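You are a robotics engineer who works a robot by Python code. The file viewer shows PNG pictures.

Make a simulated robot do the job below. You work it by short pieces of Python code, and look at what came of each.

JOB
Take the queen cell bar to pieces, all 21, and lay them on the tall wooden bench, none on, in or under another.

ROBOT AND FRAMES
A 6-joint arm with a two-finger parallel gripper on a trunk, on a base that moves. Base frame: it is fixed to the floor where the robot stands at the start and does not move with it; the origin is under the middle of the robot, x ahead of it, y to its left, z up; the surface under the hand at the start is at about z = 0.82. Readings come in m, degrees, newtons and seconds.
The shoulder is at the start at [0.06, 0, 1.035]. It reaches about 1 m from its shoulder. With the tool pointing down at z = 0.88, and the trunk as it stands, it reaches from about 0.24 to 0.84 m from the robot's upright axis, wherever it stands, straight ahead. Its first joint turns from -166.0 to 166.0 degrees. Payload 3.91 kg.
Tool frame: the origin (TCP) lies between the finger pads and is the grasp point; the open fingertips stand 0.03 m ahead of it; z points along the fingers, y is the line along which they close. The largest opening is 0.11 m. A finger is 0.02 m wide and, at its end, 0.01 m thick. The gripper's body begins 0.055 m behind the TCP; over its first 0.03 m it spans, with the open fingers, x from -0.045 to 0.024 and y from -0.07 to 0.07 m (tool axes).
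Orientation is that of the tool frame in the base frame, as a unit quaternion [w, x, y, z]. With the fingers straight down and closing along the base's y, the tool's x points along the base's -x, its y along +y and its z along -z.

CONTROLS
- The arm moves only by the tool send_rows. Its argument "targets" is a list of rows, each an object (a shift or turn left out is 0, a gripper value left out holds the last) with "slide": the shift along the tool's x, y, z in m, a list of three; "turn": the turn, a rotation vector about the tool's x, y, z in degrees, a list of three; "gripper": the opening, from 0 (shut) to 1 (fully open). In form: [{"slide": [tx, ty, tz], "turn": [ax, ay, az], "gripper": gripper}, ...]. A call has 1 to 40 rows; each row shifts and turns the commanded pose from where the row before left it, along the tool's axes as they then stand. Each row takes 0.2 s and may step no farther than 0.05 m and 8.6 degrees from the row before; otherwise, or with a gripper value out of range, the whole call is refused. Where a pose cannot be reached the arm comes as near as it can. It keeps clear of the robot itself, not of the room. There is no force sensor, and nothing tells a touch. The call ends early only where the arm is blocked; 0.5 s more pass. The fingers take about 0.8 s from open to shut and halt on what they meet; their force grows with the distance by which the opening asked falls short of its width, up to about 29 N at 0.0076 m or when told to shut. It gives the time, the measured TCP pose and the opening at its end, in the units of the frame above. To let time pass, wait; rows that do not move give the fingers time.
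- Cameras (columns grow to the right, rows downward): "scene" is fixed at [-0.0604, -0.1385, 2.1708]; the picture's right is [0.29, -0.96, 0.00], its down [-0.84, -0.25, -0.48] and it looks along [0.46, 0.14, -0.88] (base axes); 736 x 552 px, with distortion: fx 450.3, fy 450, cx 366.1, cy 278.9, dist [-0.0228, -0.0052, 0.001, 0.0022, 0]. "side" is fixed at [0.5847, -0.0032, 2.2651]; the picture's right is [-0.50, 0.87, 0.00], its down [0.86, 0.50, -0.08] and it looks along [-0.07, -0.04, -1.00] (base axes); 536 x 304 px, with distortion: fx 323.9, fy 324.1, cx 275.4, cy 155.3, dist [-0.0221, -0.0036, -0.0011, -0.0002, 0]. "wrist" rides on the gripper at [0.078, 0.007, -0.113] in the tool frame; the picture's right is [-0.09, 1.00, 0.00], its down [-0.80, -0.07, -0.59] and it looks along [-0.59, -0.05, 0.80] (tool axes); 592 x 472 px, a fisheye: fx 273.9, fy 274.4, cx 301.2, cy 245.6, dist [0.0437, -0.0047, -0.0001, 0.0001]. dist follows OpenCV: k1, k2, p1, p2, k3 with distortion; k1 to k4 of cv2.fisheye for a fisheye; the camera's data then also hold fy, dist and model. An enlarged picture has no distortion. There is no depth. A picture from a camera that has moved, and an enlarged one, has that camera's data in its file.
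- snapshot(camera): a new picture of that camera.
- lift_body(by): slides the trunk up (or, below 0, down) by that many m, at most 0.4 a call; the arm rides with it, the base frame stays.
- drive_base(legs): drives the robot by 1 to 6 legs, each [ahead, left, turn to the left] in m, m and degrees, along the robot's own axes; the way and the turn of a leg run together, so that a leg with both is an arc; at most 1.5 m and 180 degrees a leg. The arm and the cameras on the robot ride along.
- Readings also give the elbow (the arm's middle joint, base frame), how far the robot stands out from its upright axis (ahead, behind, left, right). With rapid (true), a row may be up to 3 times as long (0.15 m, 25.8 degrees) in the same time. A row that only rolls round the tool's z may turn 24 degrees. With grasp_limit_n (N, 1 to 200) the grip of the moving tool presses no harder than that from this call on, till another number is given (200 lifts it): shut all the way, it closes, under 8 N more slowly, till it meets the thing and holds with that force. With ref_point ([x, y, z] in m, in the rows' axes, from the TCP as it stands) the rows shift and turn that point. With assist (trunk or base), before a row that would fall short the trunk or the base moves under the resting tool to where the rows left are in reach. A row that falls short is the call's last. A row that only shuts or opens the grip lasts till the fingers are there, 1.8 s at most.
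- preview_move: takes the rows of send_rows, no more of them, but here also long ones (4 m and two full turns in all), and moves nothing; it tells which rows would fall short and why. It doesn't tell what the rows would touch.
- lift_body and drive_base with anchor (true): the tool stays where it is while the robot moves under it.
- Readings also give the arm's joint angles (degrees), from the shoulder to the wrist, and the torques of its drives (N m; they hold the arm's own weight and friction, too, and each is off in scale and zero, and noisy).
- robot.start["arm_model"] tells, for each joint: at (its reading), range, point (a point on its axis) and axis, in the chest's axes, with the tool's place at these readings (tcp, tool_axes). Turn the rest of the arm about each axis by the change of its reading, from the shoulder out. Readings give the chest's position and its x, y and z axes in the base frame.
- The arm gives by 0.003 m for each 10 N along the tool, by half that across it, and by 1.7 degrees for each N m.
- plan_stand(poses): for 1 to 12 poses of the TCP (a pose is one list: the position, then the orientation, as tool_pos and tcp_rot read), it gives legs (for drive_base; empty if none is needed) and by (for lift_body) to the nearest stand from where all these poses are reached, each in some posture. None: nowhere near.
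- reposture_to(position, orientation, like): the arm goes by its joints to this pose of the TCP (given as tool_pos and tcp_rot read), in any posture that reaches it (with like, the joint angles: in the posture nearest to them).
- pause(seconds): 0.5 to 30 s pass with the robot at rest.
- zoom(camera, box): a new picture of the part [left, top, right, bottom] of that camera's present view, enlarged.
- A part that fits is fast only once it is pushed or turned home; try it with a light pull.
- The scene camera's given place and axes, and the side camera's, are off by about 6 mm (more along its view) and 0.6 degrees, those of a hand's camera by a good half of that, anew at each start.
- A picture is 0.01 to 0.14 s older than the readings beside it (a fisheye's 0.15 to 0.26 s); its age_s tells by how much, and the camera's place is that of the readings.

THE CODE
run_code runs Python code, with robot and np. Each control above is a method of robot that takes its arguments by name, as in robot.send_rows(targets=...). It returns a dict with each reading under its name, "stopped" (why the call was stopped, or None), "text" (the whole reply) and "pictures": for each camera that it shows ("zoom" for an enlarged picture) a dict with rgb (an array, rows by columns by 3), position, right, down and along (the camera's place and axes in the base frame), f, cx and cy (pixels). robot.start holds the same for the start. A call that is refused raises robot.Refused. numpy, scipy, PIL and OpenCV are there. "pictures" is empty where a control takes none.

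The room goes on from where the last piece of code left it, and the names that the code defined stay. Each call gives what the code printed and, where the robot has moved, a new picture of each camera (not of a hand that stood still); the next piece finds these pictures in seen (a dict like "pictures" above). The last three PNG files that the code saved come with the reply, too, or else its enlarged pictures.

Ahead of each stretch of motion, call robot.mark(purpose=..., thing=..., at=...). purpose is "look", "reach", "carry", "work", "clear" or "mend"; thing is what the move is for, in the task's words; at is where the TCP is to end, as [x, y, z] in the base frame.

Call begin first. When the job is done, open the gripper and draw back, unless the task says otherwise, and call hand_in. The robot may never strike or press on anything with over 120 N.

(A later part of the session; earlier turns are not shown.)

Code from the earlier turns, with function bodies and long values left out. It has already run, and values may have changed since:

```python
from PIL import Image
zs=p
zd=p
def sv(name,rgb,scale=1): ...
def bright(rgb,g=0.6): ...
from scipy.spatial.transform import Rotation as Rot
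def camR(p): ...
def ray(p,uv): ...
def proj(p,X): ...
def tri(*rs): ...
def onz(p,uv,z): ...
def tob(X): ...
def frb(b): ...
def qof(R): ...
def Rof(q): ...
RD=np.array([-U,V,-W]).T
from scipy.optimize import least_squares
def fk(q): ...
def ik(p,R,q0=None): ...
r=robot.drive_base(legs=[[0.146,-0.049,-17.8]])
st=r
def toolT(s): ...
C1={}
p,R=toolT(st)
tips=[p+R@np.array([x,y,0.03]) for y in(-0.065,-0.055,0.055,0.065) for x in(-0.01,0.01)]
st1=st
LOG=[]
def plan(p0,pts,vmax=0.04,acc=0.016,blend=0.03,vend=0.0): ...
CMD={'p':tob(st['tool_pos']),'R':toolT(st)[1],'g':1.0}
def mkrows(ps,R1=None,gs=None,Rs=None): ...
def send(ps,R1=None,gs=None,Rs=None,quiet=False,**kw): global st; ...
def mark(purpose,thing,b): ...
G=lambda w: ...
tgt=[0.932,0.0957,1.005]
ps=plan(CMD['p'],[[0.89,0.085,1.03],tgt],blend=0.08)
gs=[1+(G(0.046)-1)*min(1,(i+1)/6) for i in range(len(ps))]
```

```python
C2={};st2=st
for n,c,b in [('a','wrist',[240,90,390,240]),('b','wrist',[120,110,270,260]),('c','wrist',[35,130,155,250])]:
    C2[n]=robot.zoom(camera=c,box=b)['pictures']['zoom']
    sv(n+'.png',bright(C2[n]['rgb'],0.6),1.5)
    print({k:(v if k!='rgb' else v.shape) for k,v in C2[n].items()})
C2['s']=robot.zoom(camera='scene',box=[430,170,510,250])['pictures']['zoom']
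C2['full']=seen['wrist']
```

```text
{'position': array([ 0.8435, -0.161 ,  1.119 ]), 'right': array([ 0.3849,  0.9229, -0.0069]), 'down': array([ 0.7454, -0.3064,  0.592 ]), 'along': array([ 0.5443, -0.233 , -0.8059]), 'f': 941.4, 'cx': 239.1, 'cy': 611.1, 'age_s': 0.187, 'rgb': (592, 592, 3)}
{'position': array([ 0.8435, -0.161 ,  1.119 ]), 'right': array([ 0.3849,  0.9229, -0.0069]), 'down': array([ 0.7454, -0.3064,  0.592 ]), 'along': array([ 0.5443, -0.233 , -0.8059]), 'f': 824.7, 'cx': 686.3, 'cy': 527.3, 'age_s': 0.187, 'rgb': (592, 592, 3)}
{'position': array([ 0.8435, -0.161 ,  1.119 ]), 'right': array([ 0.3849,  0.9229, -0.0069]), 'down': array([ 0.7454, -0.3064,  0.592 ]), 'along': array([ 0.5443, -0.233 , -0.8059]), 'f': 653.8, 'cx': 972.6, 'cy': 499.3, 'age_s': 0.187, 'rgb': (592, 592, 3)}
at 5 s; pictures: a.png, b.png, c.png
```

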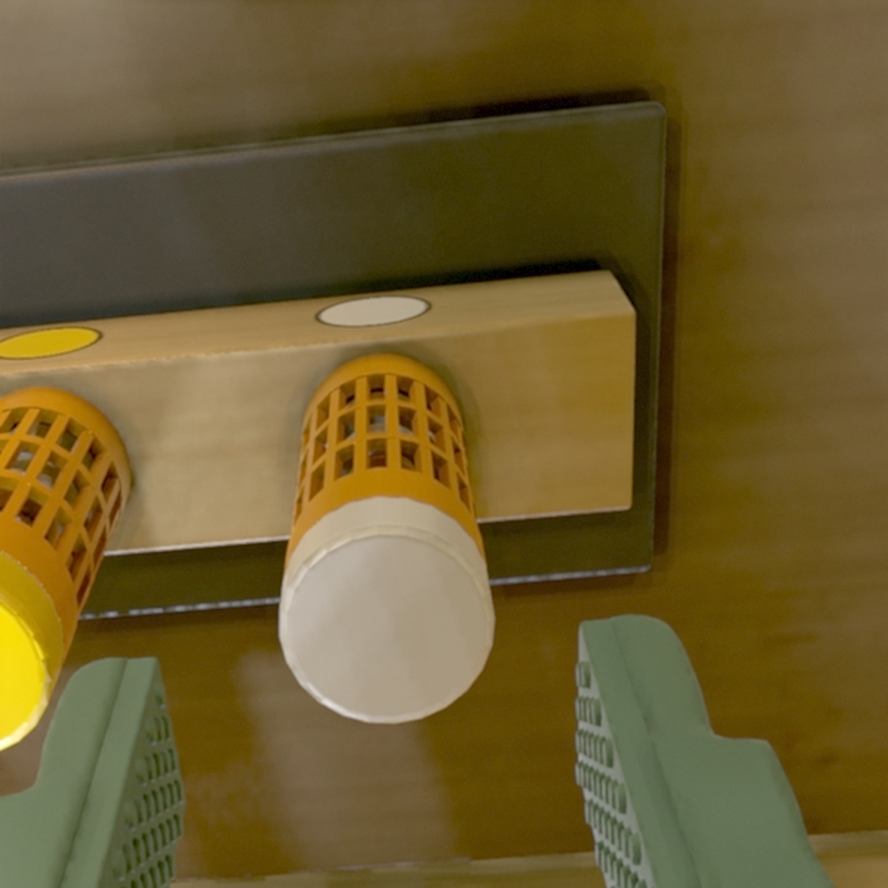

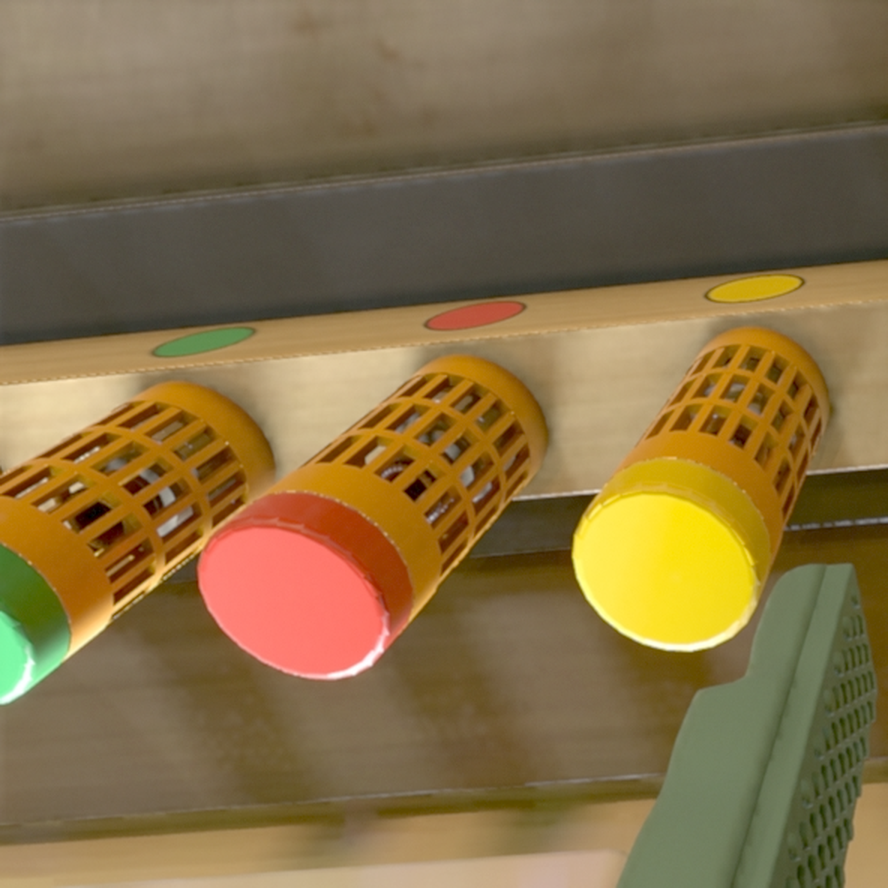

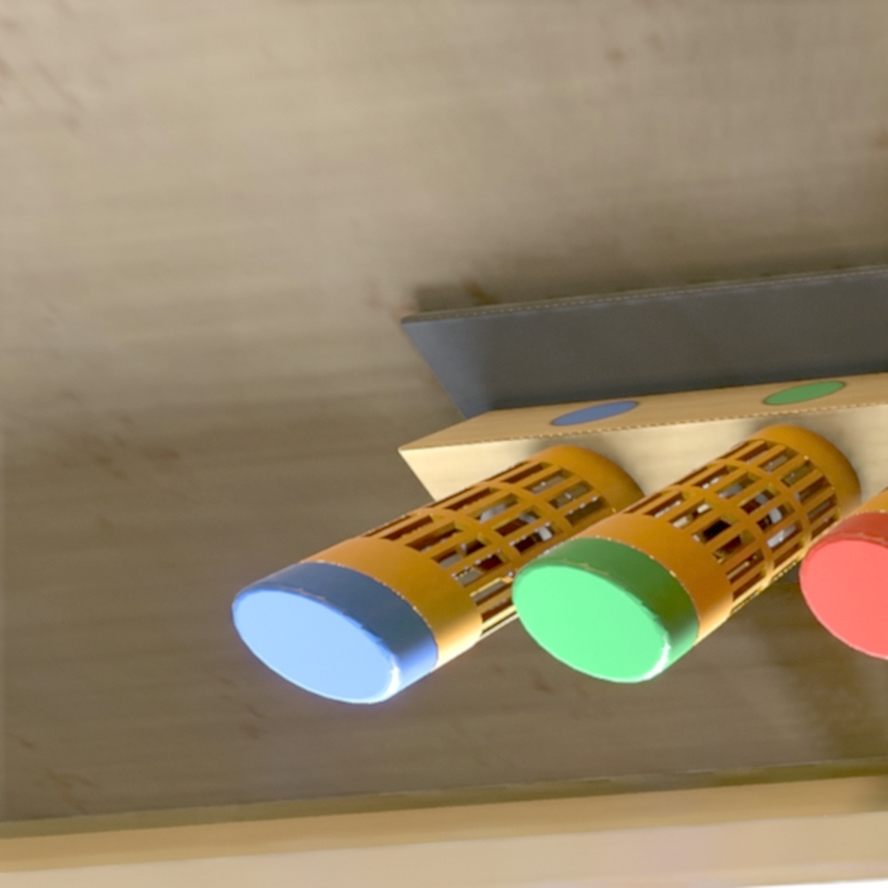

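```python
sv('a.png',bright(C2['s']['rgb'],0.6),1.5); sv('b.png',bright(C1['bar']['rgb'],0.8),2); sv('c.png',bright(zd['rgb'],0.7),2)
```

```text
at 5 s; pictures: a.png, b.png, c.png
```

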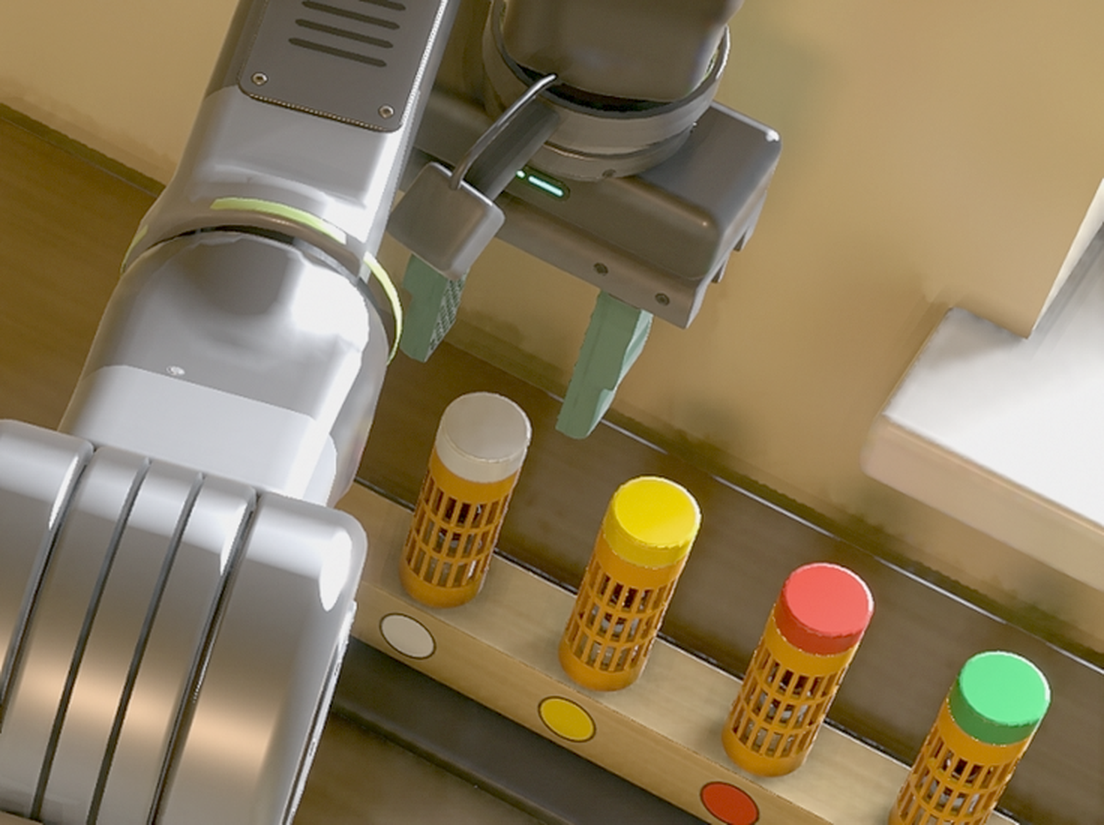

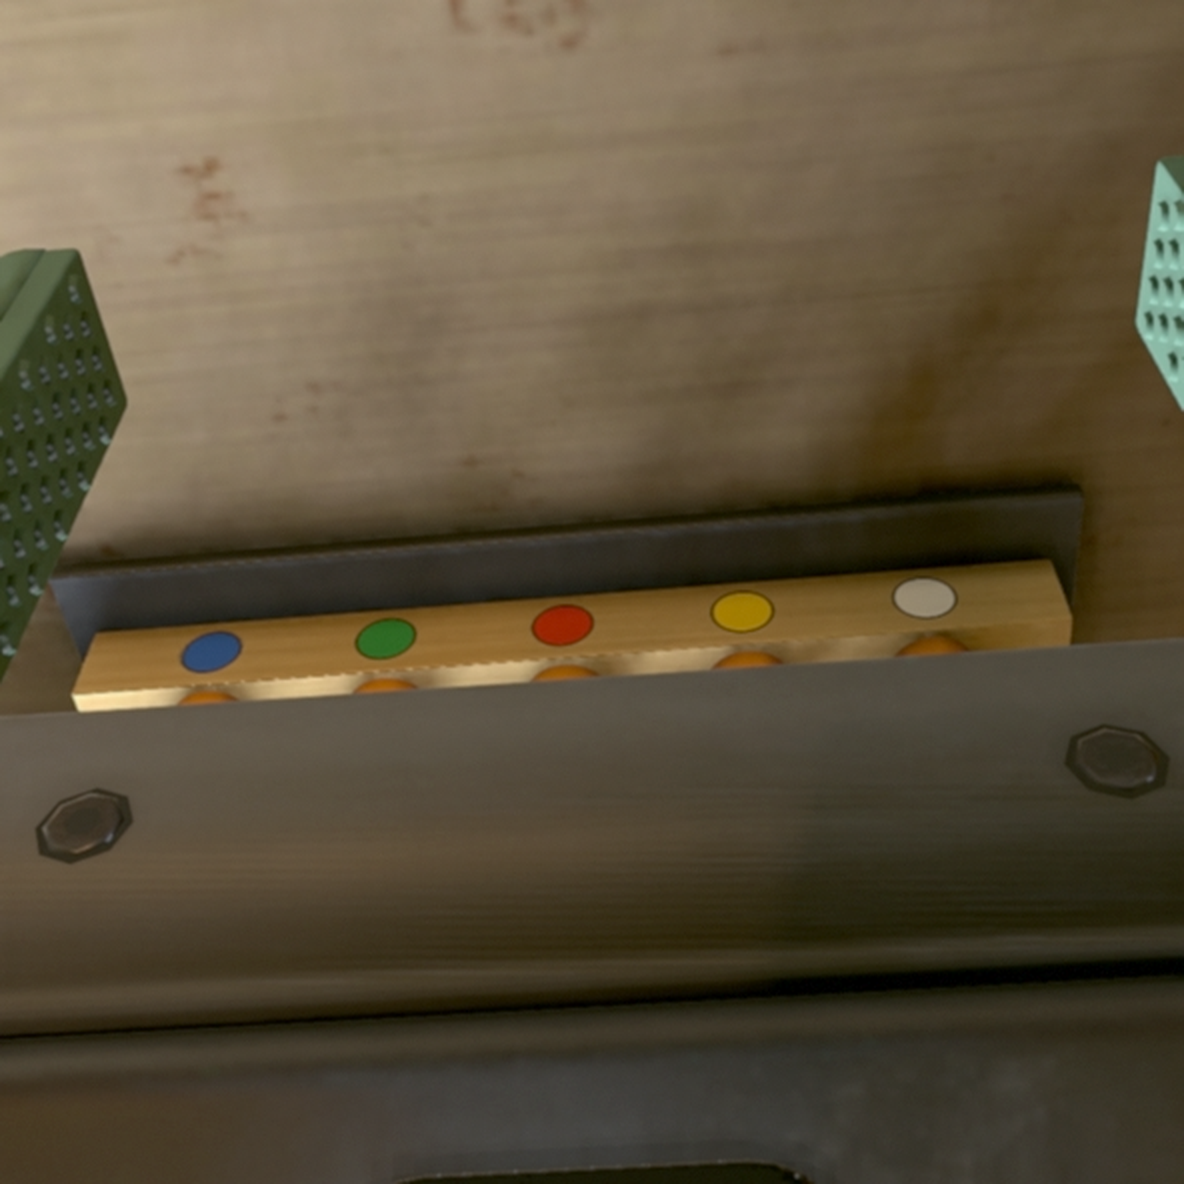

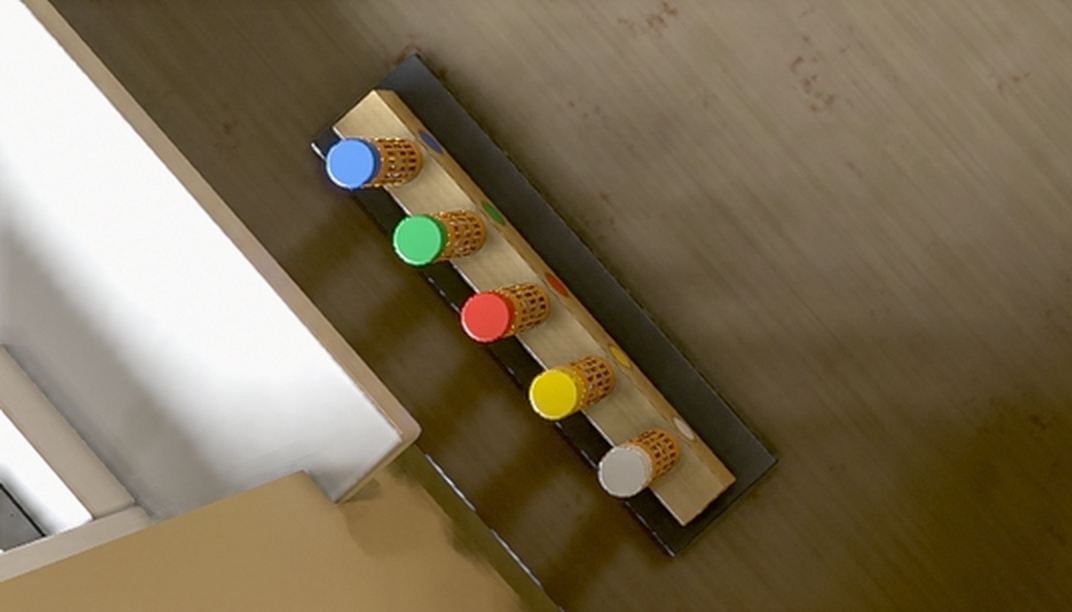

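```python
cols=['white','yellow','red','green','blue']
names=['u0','v0','yaw','s','zcap','zbar','zpl','hw','hl','pw','pl','zdot']
m0=np.array([0.933,-0.028,0,0.0615,0.949,0.863,0.832,0.021,0.167,0.045,0.178,0.848])
def bpt(m,name):
    u0,v0,yaw,s,zc,zb,zp,hw,hl,pw,pl,zdot=m
    k,a=name
    if k=='cap': l=(0,(2-a)*s,zc)
    elif k=='dot': l=(-hw-0.0003,(2-a)*s,zdot)
    else:
        su=-1 if a[0]=='F' else 1; sv_=1 if a[1]=='L' else -1
        l={'bt':(su*hw,sv_*hl,zb),'bb':(su*hw,sv_*hl,zp),'pl':(su*pw,sv_*pl,zp)}[k]
    c,s_=np.cos(yaw),np.sin(yaw)
    return frb([u0+c*l[0]-s_*l[1],v0+s_*l[0]+c*l[1],l[2]])
OBS=[]
def ob(pic,cam,sid,sc,d):
    for k,uv in d.items(): OBS.append((pic,cam,sid,k,(np.array(uv,float)+0.5)/sc-0.5))
def caps(*a): return {('cap',i):x for i,x in enumerate(a) if x}
def dots(*a): return {('dot',i):x for i,x in enumerate(a) if x}
ob(zs,'scene',None,1,{**caps((208,119),(299,164),(391,211),(485,259),(581,307)),**dots((166,230),(252,274),(339,320),(427,367),(518,414)),('bt','FR'):(595,434),('bt','BR'):(618,396),('bt','BL'):(139,149),('bt','FL'):(108,189),('bb','FL'):(103,211),('bb','FR'):(580,458),('pl','FR'):(575,499),('pl','FL'):(69,235),('pl','BR'):(632,399)})
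ob(zd,'side',None,2,{**caps((623,470),(554,393),(486,317),(418,239),(350,163)),**dots((685,428),(620,356),(556,284),(493,212),(429,141)),('bt','FR'):(374,90),('bt','BR'):(333,129),('bt','BL'):(684,526),('bt','FL'):(727,487),('bb','FR'):(392,92),('bb','FL'):(736,480),('pl','FR'):(414,54),('pl','BR'):(311,146),('pl','FL'):(776,461),('pl','BL'):(674,556)})
ob(C1['bar'],'wrist',0,2,{**dots((924,597),(742,611),(562,625),(386,638),(211,651)),('bb','FR'):(96,633),('bb','FL'):(1050,560),('bt','FR'):(73,694),('bt','FL'):(1072,615),('pl','FL'):(1082,492),('pl','FR'):(50,581)})
ob(C1['a'],'wrist',0,1.5,{('tip',(-1,-1)):(645,438),('tip',(1,-1)):(580,232),('dot',4):(757,773),('bt','FR'):(571,832),('bb','FR'):(605,748)})
ob(C1['b'],'wrist',0,1.5,{('tip',(-1,1)):(179,425),('tip',(1,1)):(207,216)})
ob(C1['c'],'scene',0,1.5,{('tip',(1,-1)):(540,651)})
ob(C2['a'],'wrist',1,1.5,{('cap',0):(386,627),('dot',0):(373,311),('dot',1):(49,343),('bt','FL'):(636,314),('bt','BL'):(631,509),('bb','FL'):(609,270),('pl','FL'):(665,104),('pl','BL'):(652,570),('tip',(1,-1)):(157,657),('tip',(1,1)):(581,622)})
ob(C2['b'],'wrist',1,1.5,{('cap',1):(666,571),('cap',2):(294,601),('dot',1):(754,288),('dot',2):(475,315),('dot',3):(204,342)})
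ob(C2['c'],'wrist',1,1.5,{('cap',4):(315,645),('cap',3):(591,621),('dot',4):(594,412),('dot',3):(804,392),('bt','FR'):(399,449),('bb','FR'):(492,411),('pl','FR'):(402,321)})
ob(C2['s'],'scene',1,1.5,{**caps((484,427),(655,513),(826,600),(1003,689)),**dots((407,636),(566,718),(729,803)),('tip',(1,-1)):(556,428),('tip',(1,1)):(427,362)})
STS=[st1,st2]
# nominal wrist camera in the tool frame (mean over readings)
WP=np.array([0.078,0.007,-0.113]);
def relcam(pic,s):
    p,R=toolT(s);return R.T@(pic['position']-p),R.T@camR(pic)
rc=[relcam(robot.start['pictures']['wrist'],robot.start),relcam(C1['a'],st1),relcam(C2['a'],st2)]
print([x[0] for x in rc])
WP=np.mean([x[0] for x in rc],0);WR=Rot.from_matrix([x[1] for x in rc]).mean().as_matrix()
def withpose(pic,p,R): return {**pic,'position':p,'right':R[:,0],'down':R[:,1],'along':R[:,2]}
def rv(x): return Rot.from_rotvec(x).as_matrix()
def unpack(x): return x[:12],{'scene':x[12:18],'side':x[18:24],'wrist':x[24:30]},x[30:32],x[32:].reshape(-1,6)
def toolfrompic(pic):
    R=Rot.from_matrix(camR(pic)).as_matrix()@WR.T; return pic['position']-R@WP,R
TP=[toolfrompic(C1['a']),toolfrompic(C2['a'])]
def fixcam(pic,cam,cc,tp=None):
    c=cc[cam]
    if cam=='wrist':
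        p,R=tp if tp is not None else toolfrompic(pic)
        return withpose(pic,p+R@(WP+c[:3]),R@rv(c[3:])@WR)
    return withpose(pic,pic['position']+c[:3],rv(c[3:])@camR(pic))
def res(x,show=False):
    m,cc,fp,dp=unpack(x);out=[]
    tps=[(p+d[:3],rv(d[3:])@R) for (p,R),d in zip(TP,dp)]
    for pic,cam,sid,k,uv in OBS:
        tp=tps[sid] if sid is not None else None
        if k[0]=='tip': X=tp[0]+tp[1]@np.array([k[1][0]*(0.01+fp[0]),k[1][1]*(STS[sid]['grip_width']/2+fp[1]),0.03])
        else: X=bpt(m,k)
        e=proj(fixcam(pic,cam,cc,tp),X)[0]-uv
        if show and np.abs(e).max()>1.8: print(cam,sid,k,e.round(1))
        out+=list(e/(0.8 if k[0] in('dot',) else 1.3))
    for cam,(a,b) in {'scene':(0.006,0.01),'side':(0.006,0.01),'wrist':(0.003,0.005)}.items(): out+=list(cc[cam][:3]/a)+list(cc[cam][3:]/b)
    out+=list(fp/0.0007)
    for d in dp: out+=list(d[:3]/0.0006)+list(d[3:]/0.003)
    return np.array(out)
x0=np.r_[m0,np.zeros(20+6*len(STS))]
sol=least_squares(res,x0,x_scale=0.001,loss='soft_l1');res(sol.x,True)
M,CC,FP,DP=unpack(sol.x);sd=np.sqrt(np.diag(np.linalg.inv(sol.jac.T@sol.jac)))
print({n:(round(a,4),round(b,4)) for n,a,b in zip(names,M.tolist(),sd.tolist())});print(CC,FP,DP)
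tp=(TP[1][0]+DP[1][:3],rv(DP[1][3:])@TP[1][1])
print('white cap in tool',tp[1].T@(bpt(M,('cap',0))-tp[0]),'tool',tob(tp[0]))
```

```text
[array([ 0.0779,  0.0086, -0.114 ]), array([ 0.0789,  0.0081, -0.1144]), array([ 0.0776,  0.0071, -0.1138])]
scene None ('bt', 'BR') [-0.  -1.9]
scene None ('bt', 'BL') [-3.4 -2.5]
scene None ('bt', 'FL') [ 1.2 -5.6]
scene None ('bb', 'FR') [-2.3  3.1]
scene None ('pl', 'FL') [ 0.2 -2.3]
wrist 1 ('dot', 1) [-2.  -0.2]
wrist 1 ('bt', 'FL') [-1.3 -2.8]
wrist 1 ('pl', 'FL') [-0.4  2. ]
wrist 1 ('pl', 'FR') [-3.5 -0.5]
scene 1 ('tip', (1, 1)) [-1.9  0.8]
{'u0': (0.9352, 0.0009), 'v0': (-0.0292, 0.0007), 'yaw': (0.0043, 0.0026), 's': (0.0618, 0.0002), 'zcap': (0.942, 0.0012), 'zbar': (0.8599, 0.0016), 'zpl': (0.8281, 0.0016), 'hw': (0.0178, 0.0002), 'hl': (0.169, 0.0006), 'pw': (0.0442, 0.0003), 'pl': (0.1785, 0.0007), 'zdot': (0.8441, 0.0015)}
{'scene': array([-0.0084,  0.0017, -0.0067, -0.0014, -0.0057, -0.0044]), 'side': array([ 0.    ,  0.0012, -0.0051, -0.0001,  0.0002,  0.0028]), 'wrist': array([ 0.0002, -0.0022, -0.0022, -0.0003, -0.0002,  0.0023])} [-0.0004  0.0008] [[-0.     -0.      0.0005  0.0008 -0.0004 -0.0009]
 [ 0.0001  0.     -0.0003 -0.0014  0.0005  0.0012]]
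white cap in tool [-0.004   0.0016  0.0625] tool [0.9308 0.0933 1.0046]
at 5 s; pictures: none, as the robot has not moved
```

```python
from PIL import ImageDraw
def overlay(pic,cam,circles,name,sc=2,g=0.7,tp=None,pts=()):
    p=fixcam(pic,cam,CC,tp)
    im=Image.fromarray(bright(pic['rgb'],g)).resize((int(pic['rgb'].shape[1]*sc),int(pic['rgb'].shape[0]*sc)),Image.LANCZOS);d=ImageDraw.Draw(im)
    a=np.linspace(0,2*np.pi,49)
    for c,r_,col in circles:
        uv=(proj(p,np.array(c)+r_*np.c_[np.cos(a),np.sin(a),0*a])+0.5)*sc-0.5
        for q in uv: d.ellipse([q[0]-1,q[1]-1,q[0]+1,q[1]+1],fill=col)
    for X in pts:
        q=(proj(p,X)[0]+0.5)*sc-0.5;d.ellipse([q[0]-3,q[1]-3,q[0]+3,q[1]+3],outline='red')
    im.save(name)
def stn(i,z): 
    X=bpt(M,('cap',i)).copy();X[2]=z;return X
cir=[(stn(i,z),0.0152,c) for i in range(5) for z,c in((0.941,'blue'),(0.928,'cyan'),(0.862,'white'))]
overlay(C2['b'],'wrist',cir,'a.png',tp=tp);overlay(C2['c'],'wrist',cir,'b.png',tp=tp);overlay(C2['s'],'scene',cir,'c.png',sc=1.6)
```

```text
at 5 s; pictures: a.png, b.png, c.png
```

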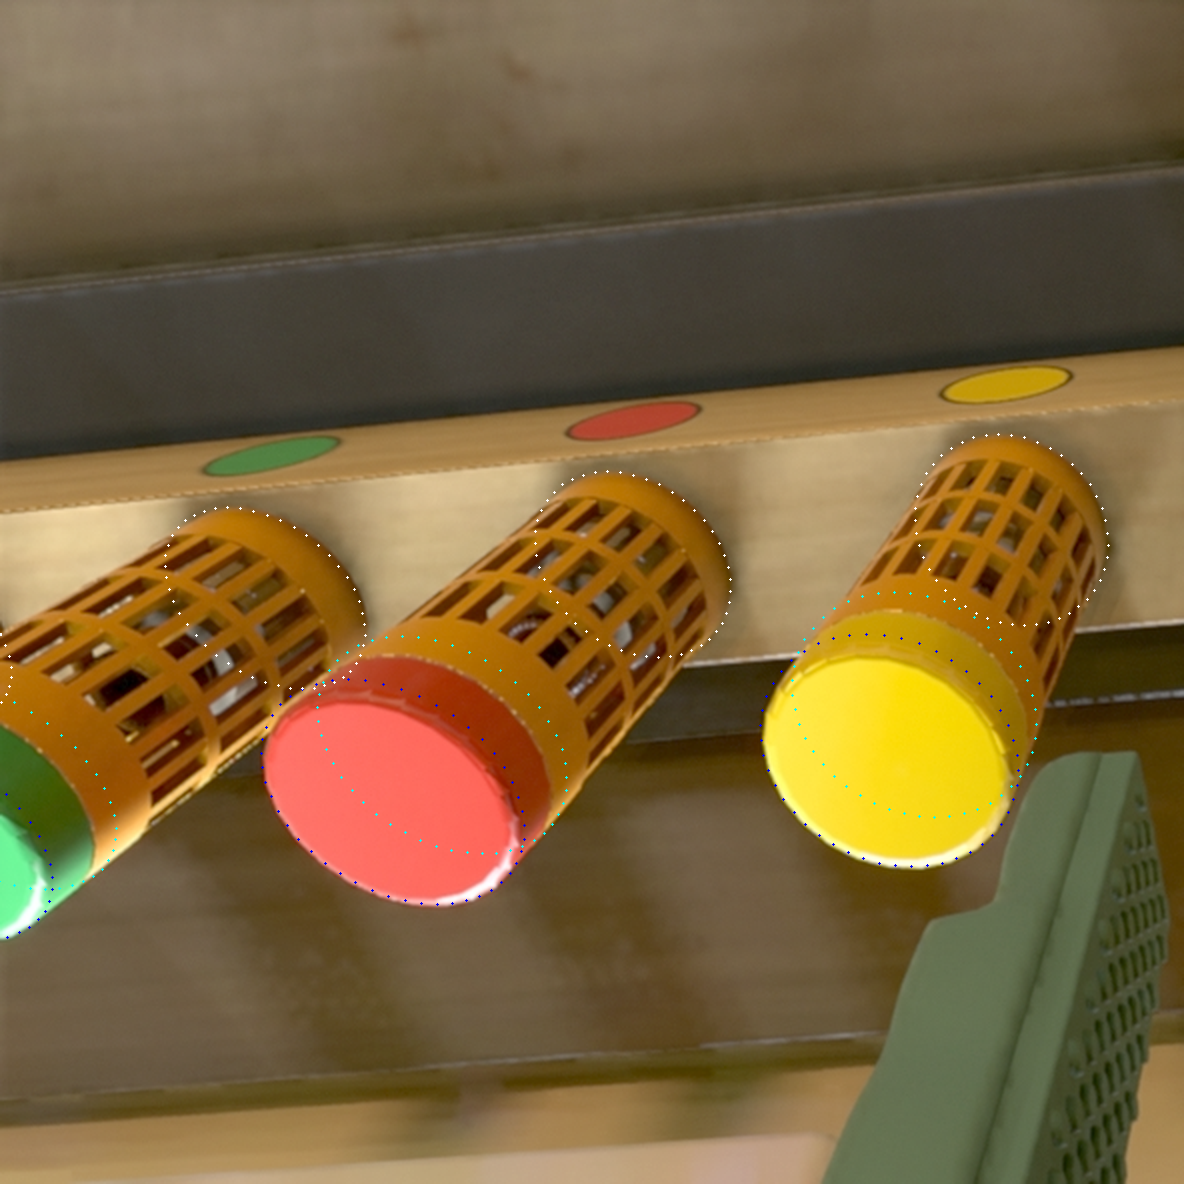

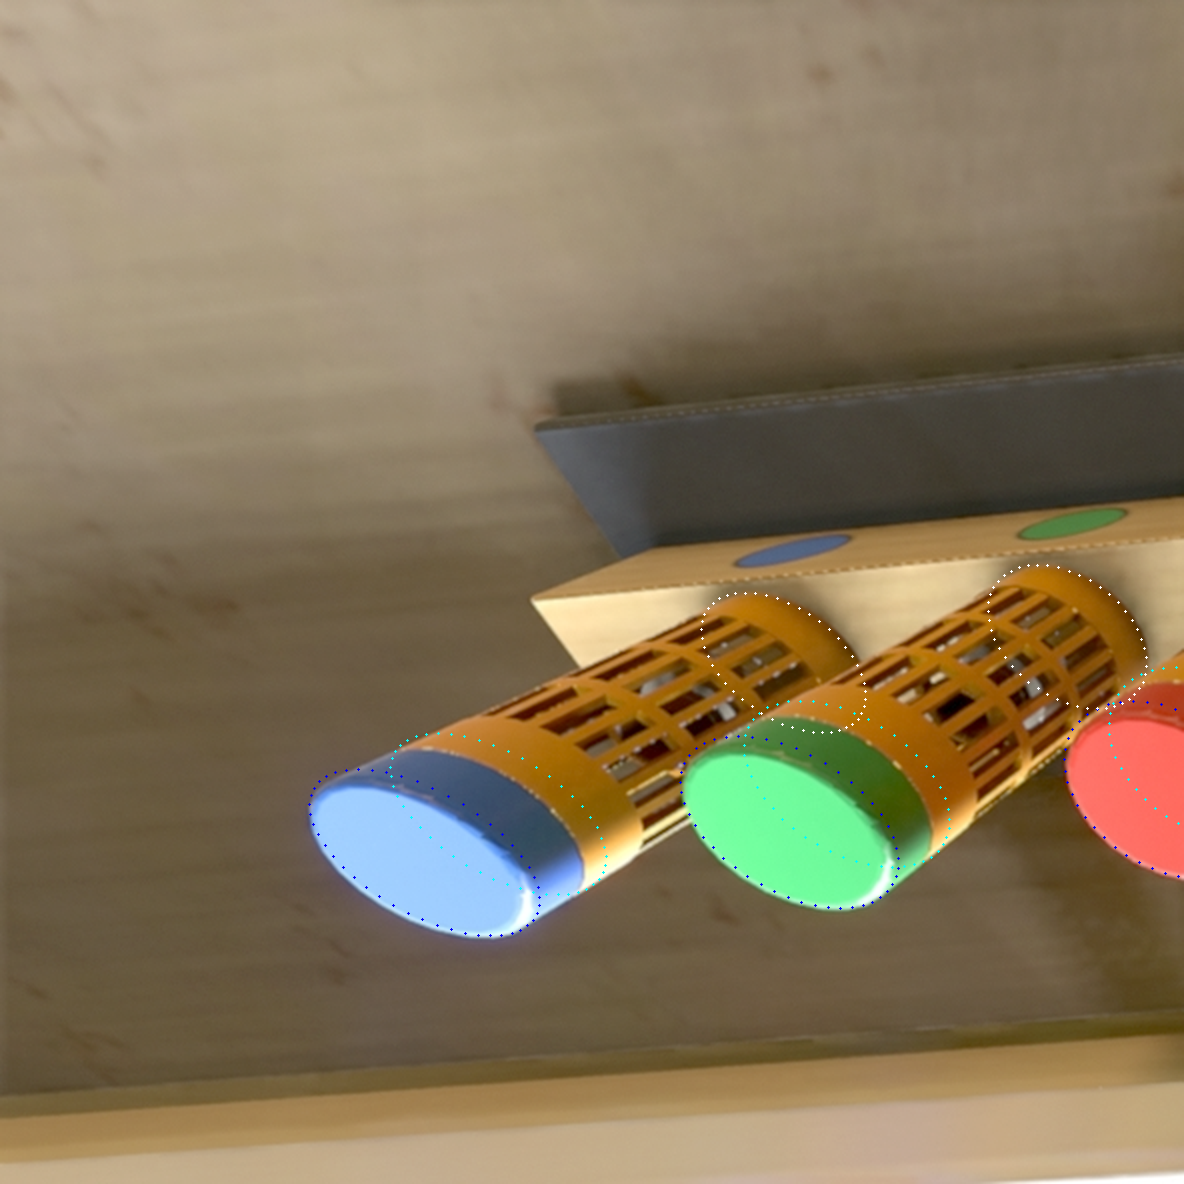

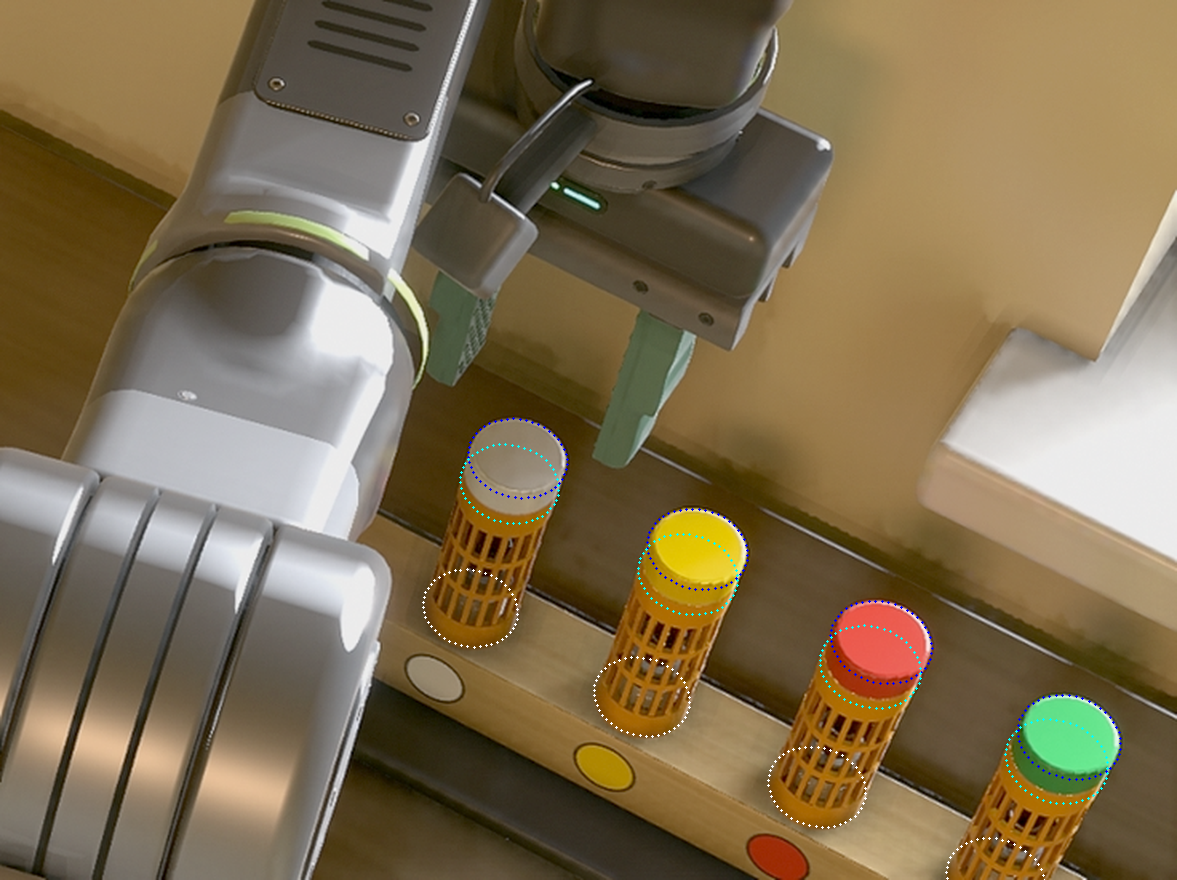

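```python
CMD['p']=tob(tp[0])
SB=[tob(bpt(M,('cap',i))) for i in range(5)];print(SB)
def at(i,ztip,du=0,dv=0): return np.array([SB[i][0]+du,SB[i][1]+dv,ztip+0.03])
t=at(0,0.9342)
mark('reach','white cap',t)
ps=plan(CMD['p'],[t+[0,0,0.015],t],vmax=0.02,acc=0.008)
send(ps+[t],gs=[None]*len(ps)+[0],grasp_limit_n=15)
def wz(box=[240,130,380,270],name='a.png',g=0.6,sc=1.5):
    p=robot.zoom(camera='wrist',box=box)['pictures']['zoom'];sv(name,bright(p['rgb'],g),sc);return p
def sz(X,h=35,name='b.png',g=0.65,sc=1.3,cam='scene'):
    c=proj(fixcam(robot.start['pictures'][cam],cam,CC),X)[0]
    k=4/3 if cam=='scene' else 1.75
    p=robot.zoom(camera=cam,box=[int(c[0]-h*k),int(c[1]-h),int(c[0]+h*k),int(c[1]+h)])['pictures']['zoom'];sv(name,bright(p['rgb'],g),sc);return p
pw=wz();psn=sz(stn(0,0.93),25)
```

```text
[array([0.9347, 0.0945, 0.942 ]), array([0.935 , 0.0327, 0.942 ]), array([ 0.9352, -0.0292,  0.942 ]), array([ 0.9355, -0.091 ,  0.942 ]), array([ 0.9358, -0.1529,  0.942 ])]
t 8.1 n 7 cmd [0.9347 0.0945 0.9642] err mm [-0.9 -0.4  0.7] deg [-0.13  0.1   0.11] w 0.0287 tq [0.58, -29.26, 0.89, -8.56, -0.98, 0.05, 0.0] stop None
at 8 s; pictures: scene, wrist, side, a.png, b.png
```

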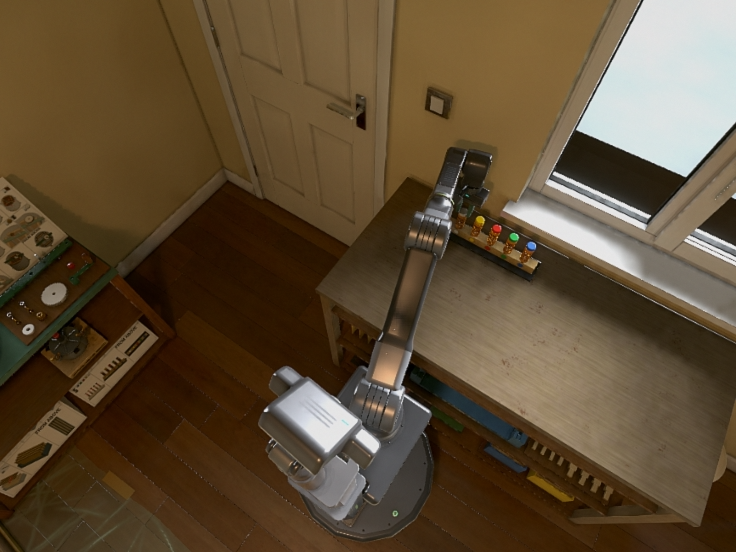

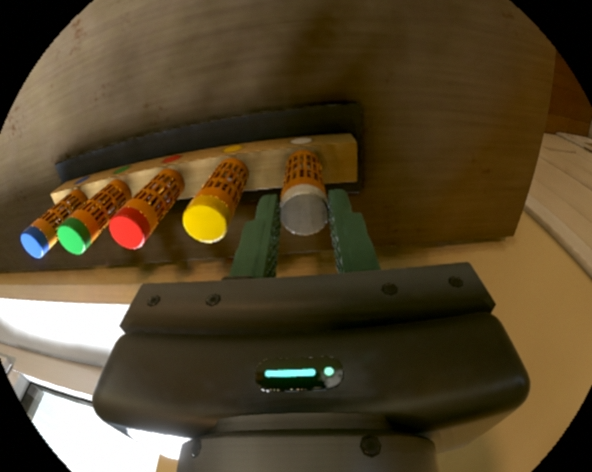

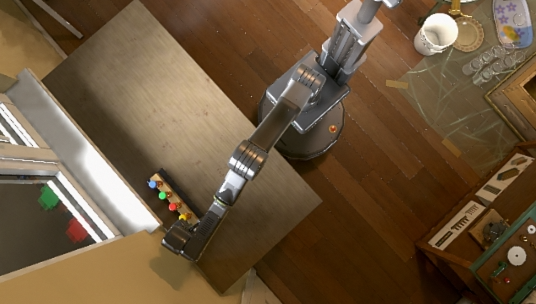

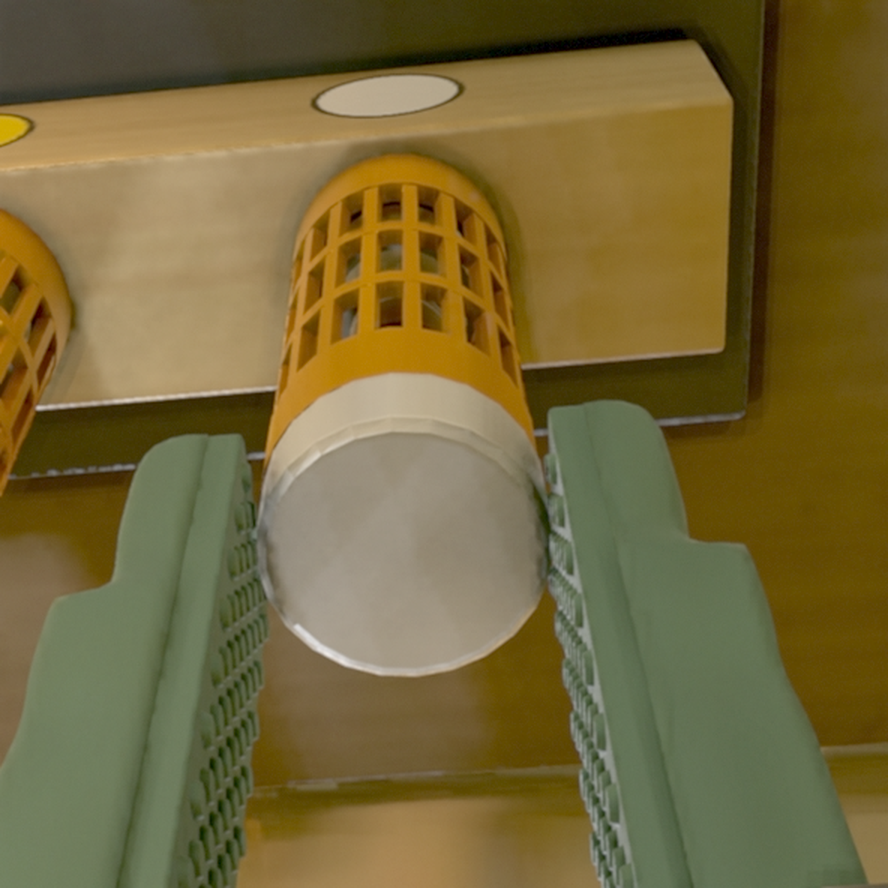

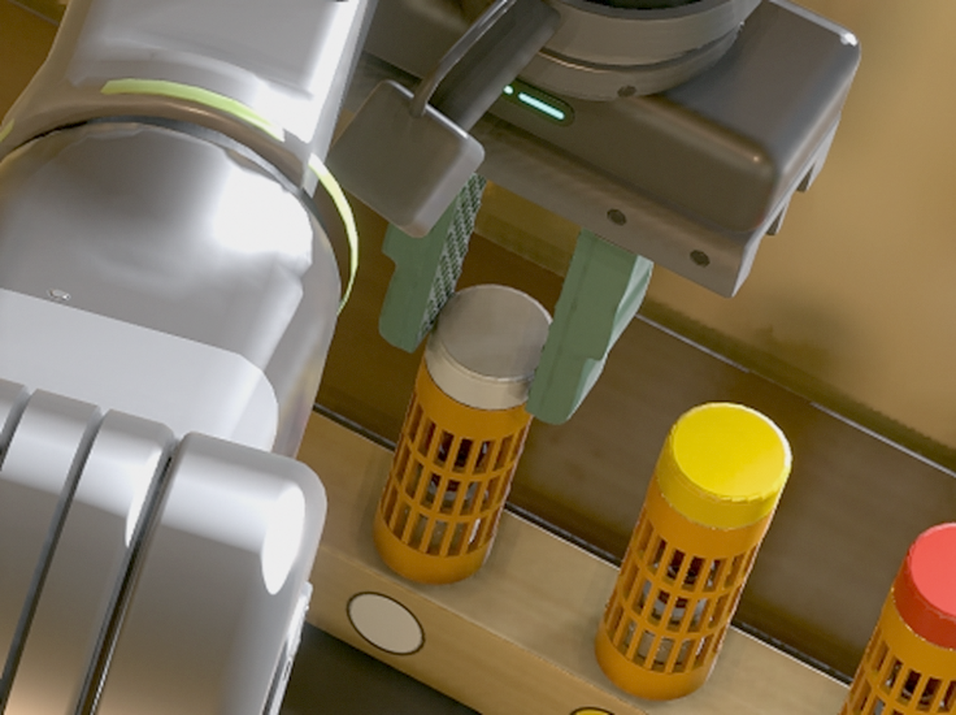

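```python
t=CMD['p']+[0,0,0.012]
mark('work','white cap',t)
send([CMD['p']+[0,0,d] for d in(0.002,0.005,0.008,0.012)])
pw=wz();psn=sz(stn(0,0.92),25)
```

```text
t 9.2 n 4 cmd [0.9347 0.0945 0.9762] err mm [-1.5  0.   2.3] deg [-0.13  0.1   0.11] w 0.0287 tq [-0.02, -28.95, 0.66, -8.56, -1.0, 0.0, 0.03] stop None
at 9 s; pictures: scene, wrist, side, a.png, b.png
```

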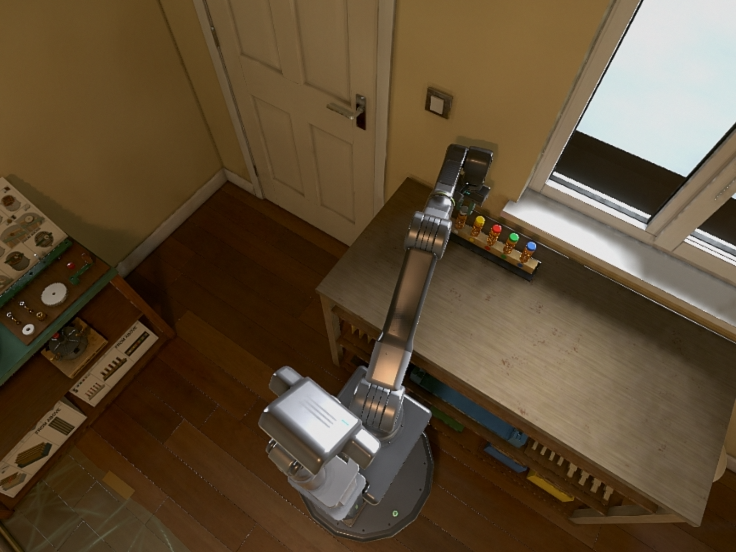

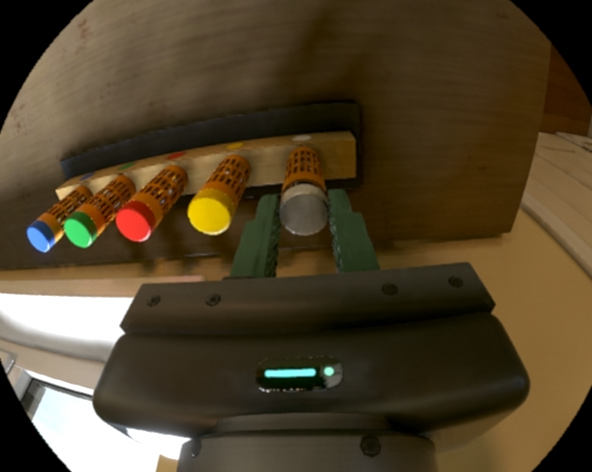

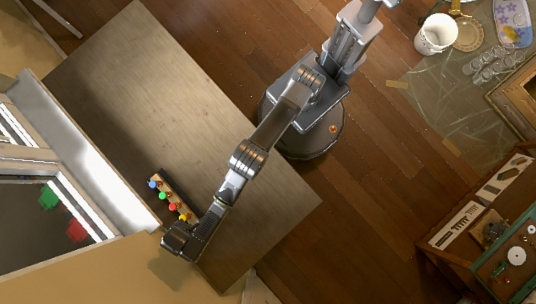

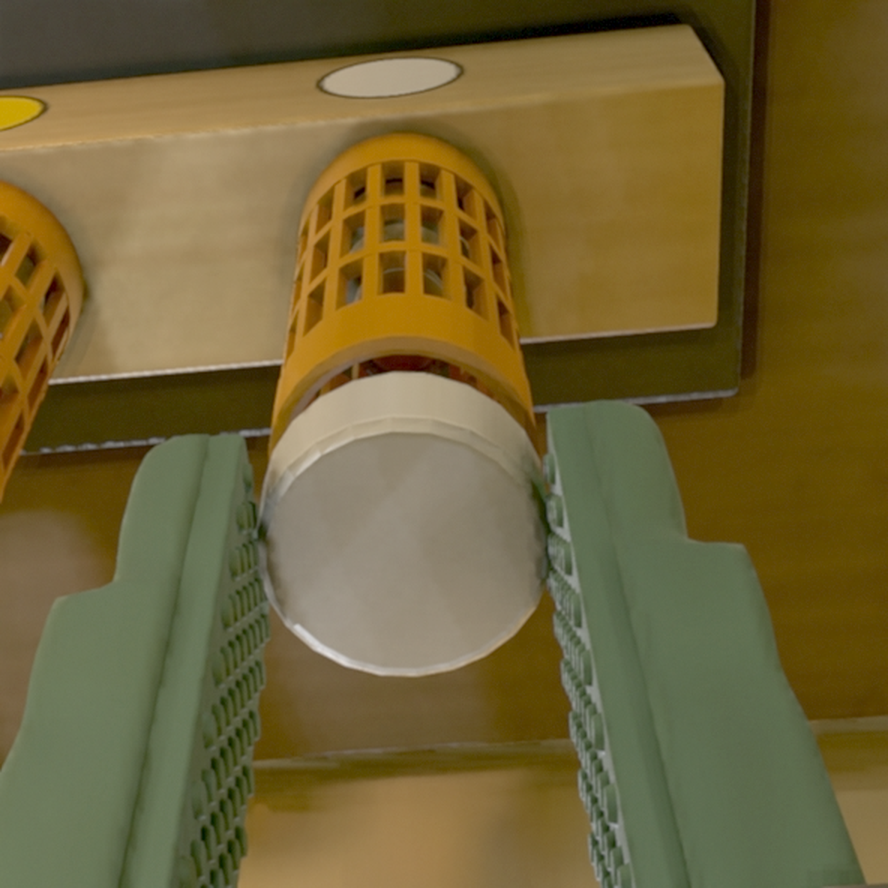

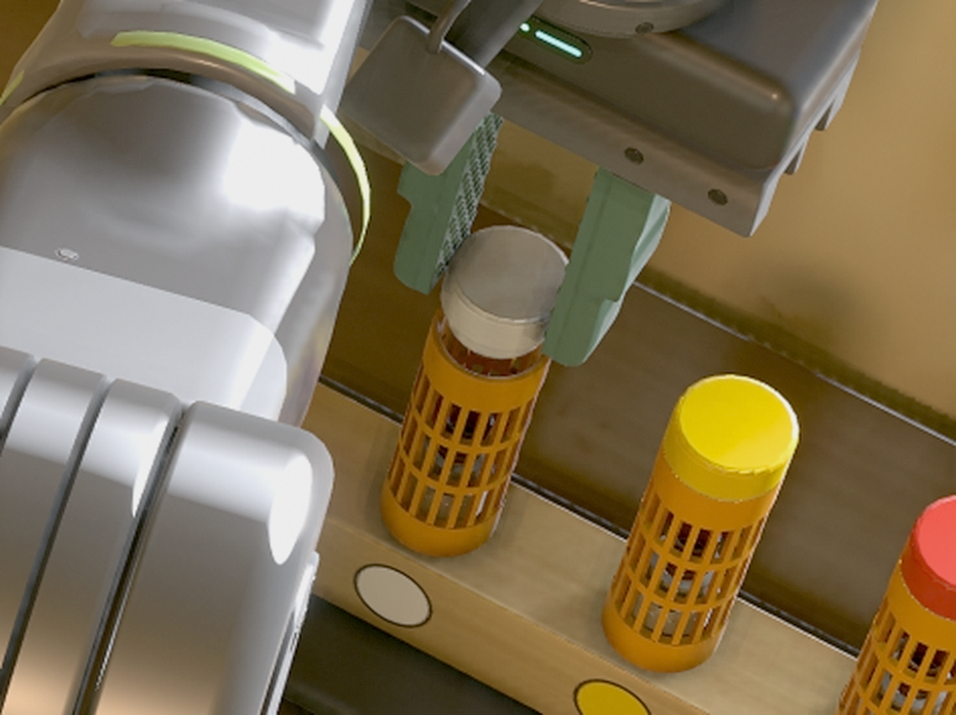

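```python
p=sz(stn(0,0.94),12,name='c.png',sc=1.5)
off=np.array([0,0,0.013])
cir=[(stn(0,0.932)+off,0.0148,'blue'),(stn(0,0.942)+off,0.014,'blue'),(stn(0,0.926)+off,0.0122,'red'),(stn(0,0.932),0.0148,'cyan'),(stn(0,0.932),0.0125,'cyan')]
overlay(p,'scene',cir,'b.png',sc=1.5)
overlay(pw,'wrist',[(stn(0,0.932),0.0148,'cyan'),(stn(0,0.932),0.0125,'cyan'),(stn(0,0.862),0.0148,'white')],'a.png',pts=[bpt(M,k) for k in [('dot',0),('bt','FL'),('bt','BL'),('bb','FL')]],sc=1.5)
print(tob(toolfrompic(pw)[0]),tob(st['tool_pos']))
```

```text
[0.9325 0.0949 0.9785] [0.9332 0.0945 0.9785]
at 9 s; pictures: c.png, b.png, a.png
```

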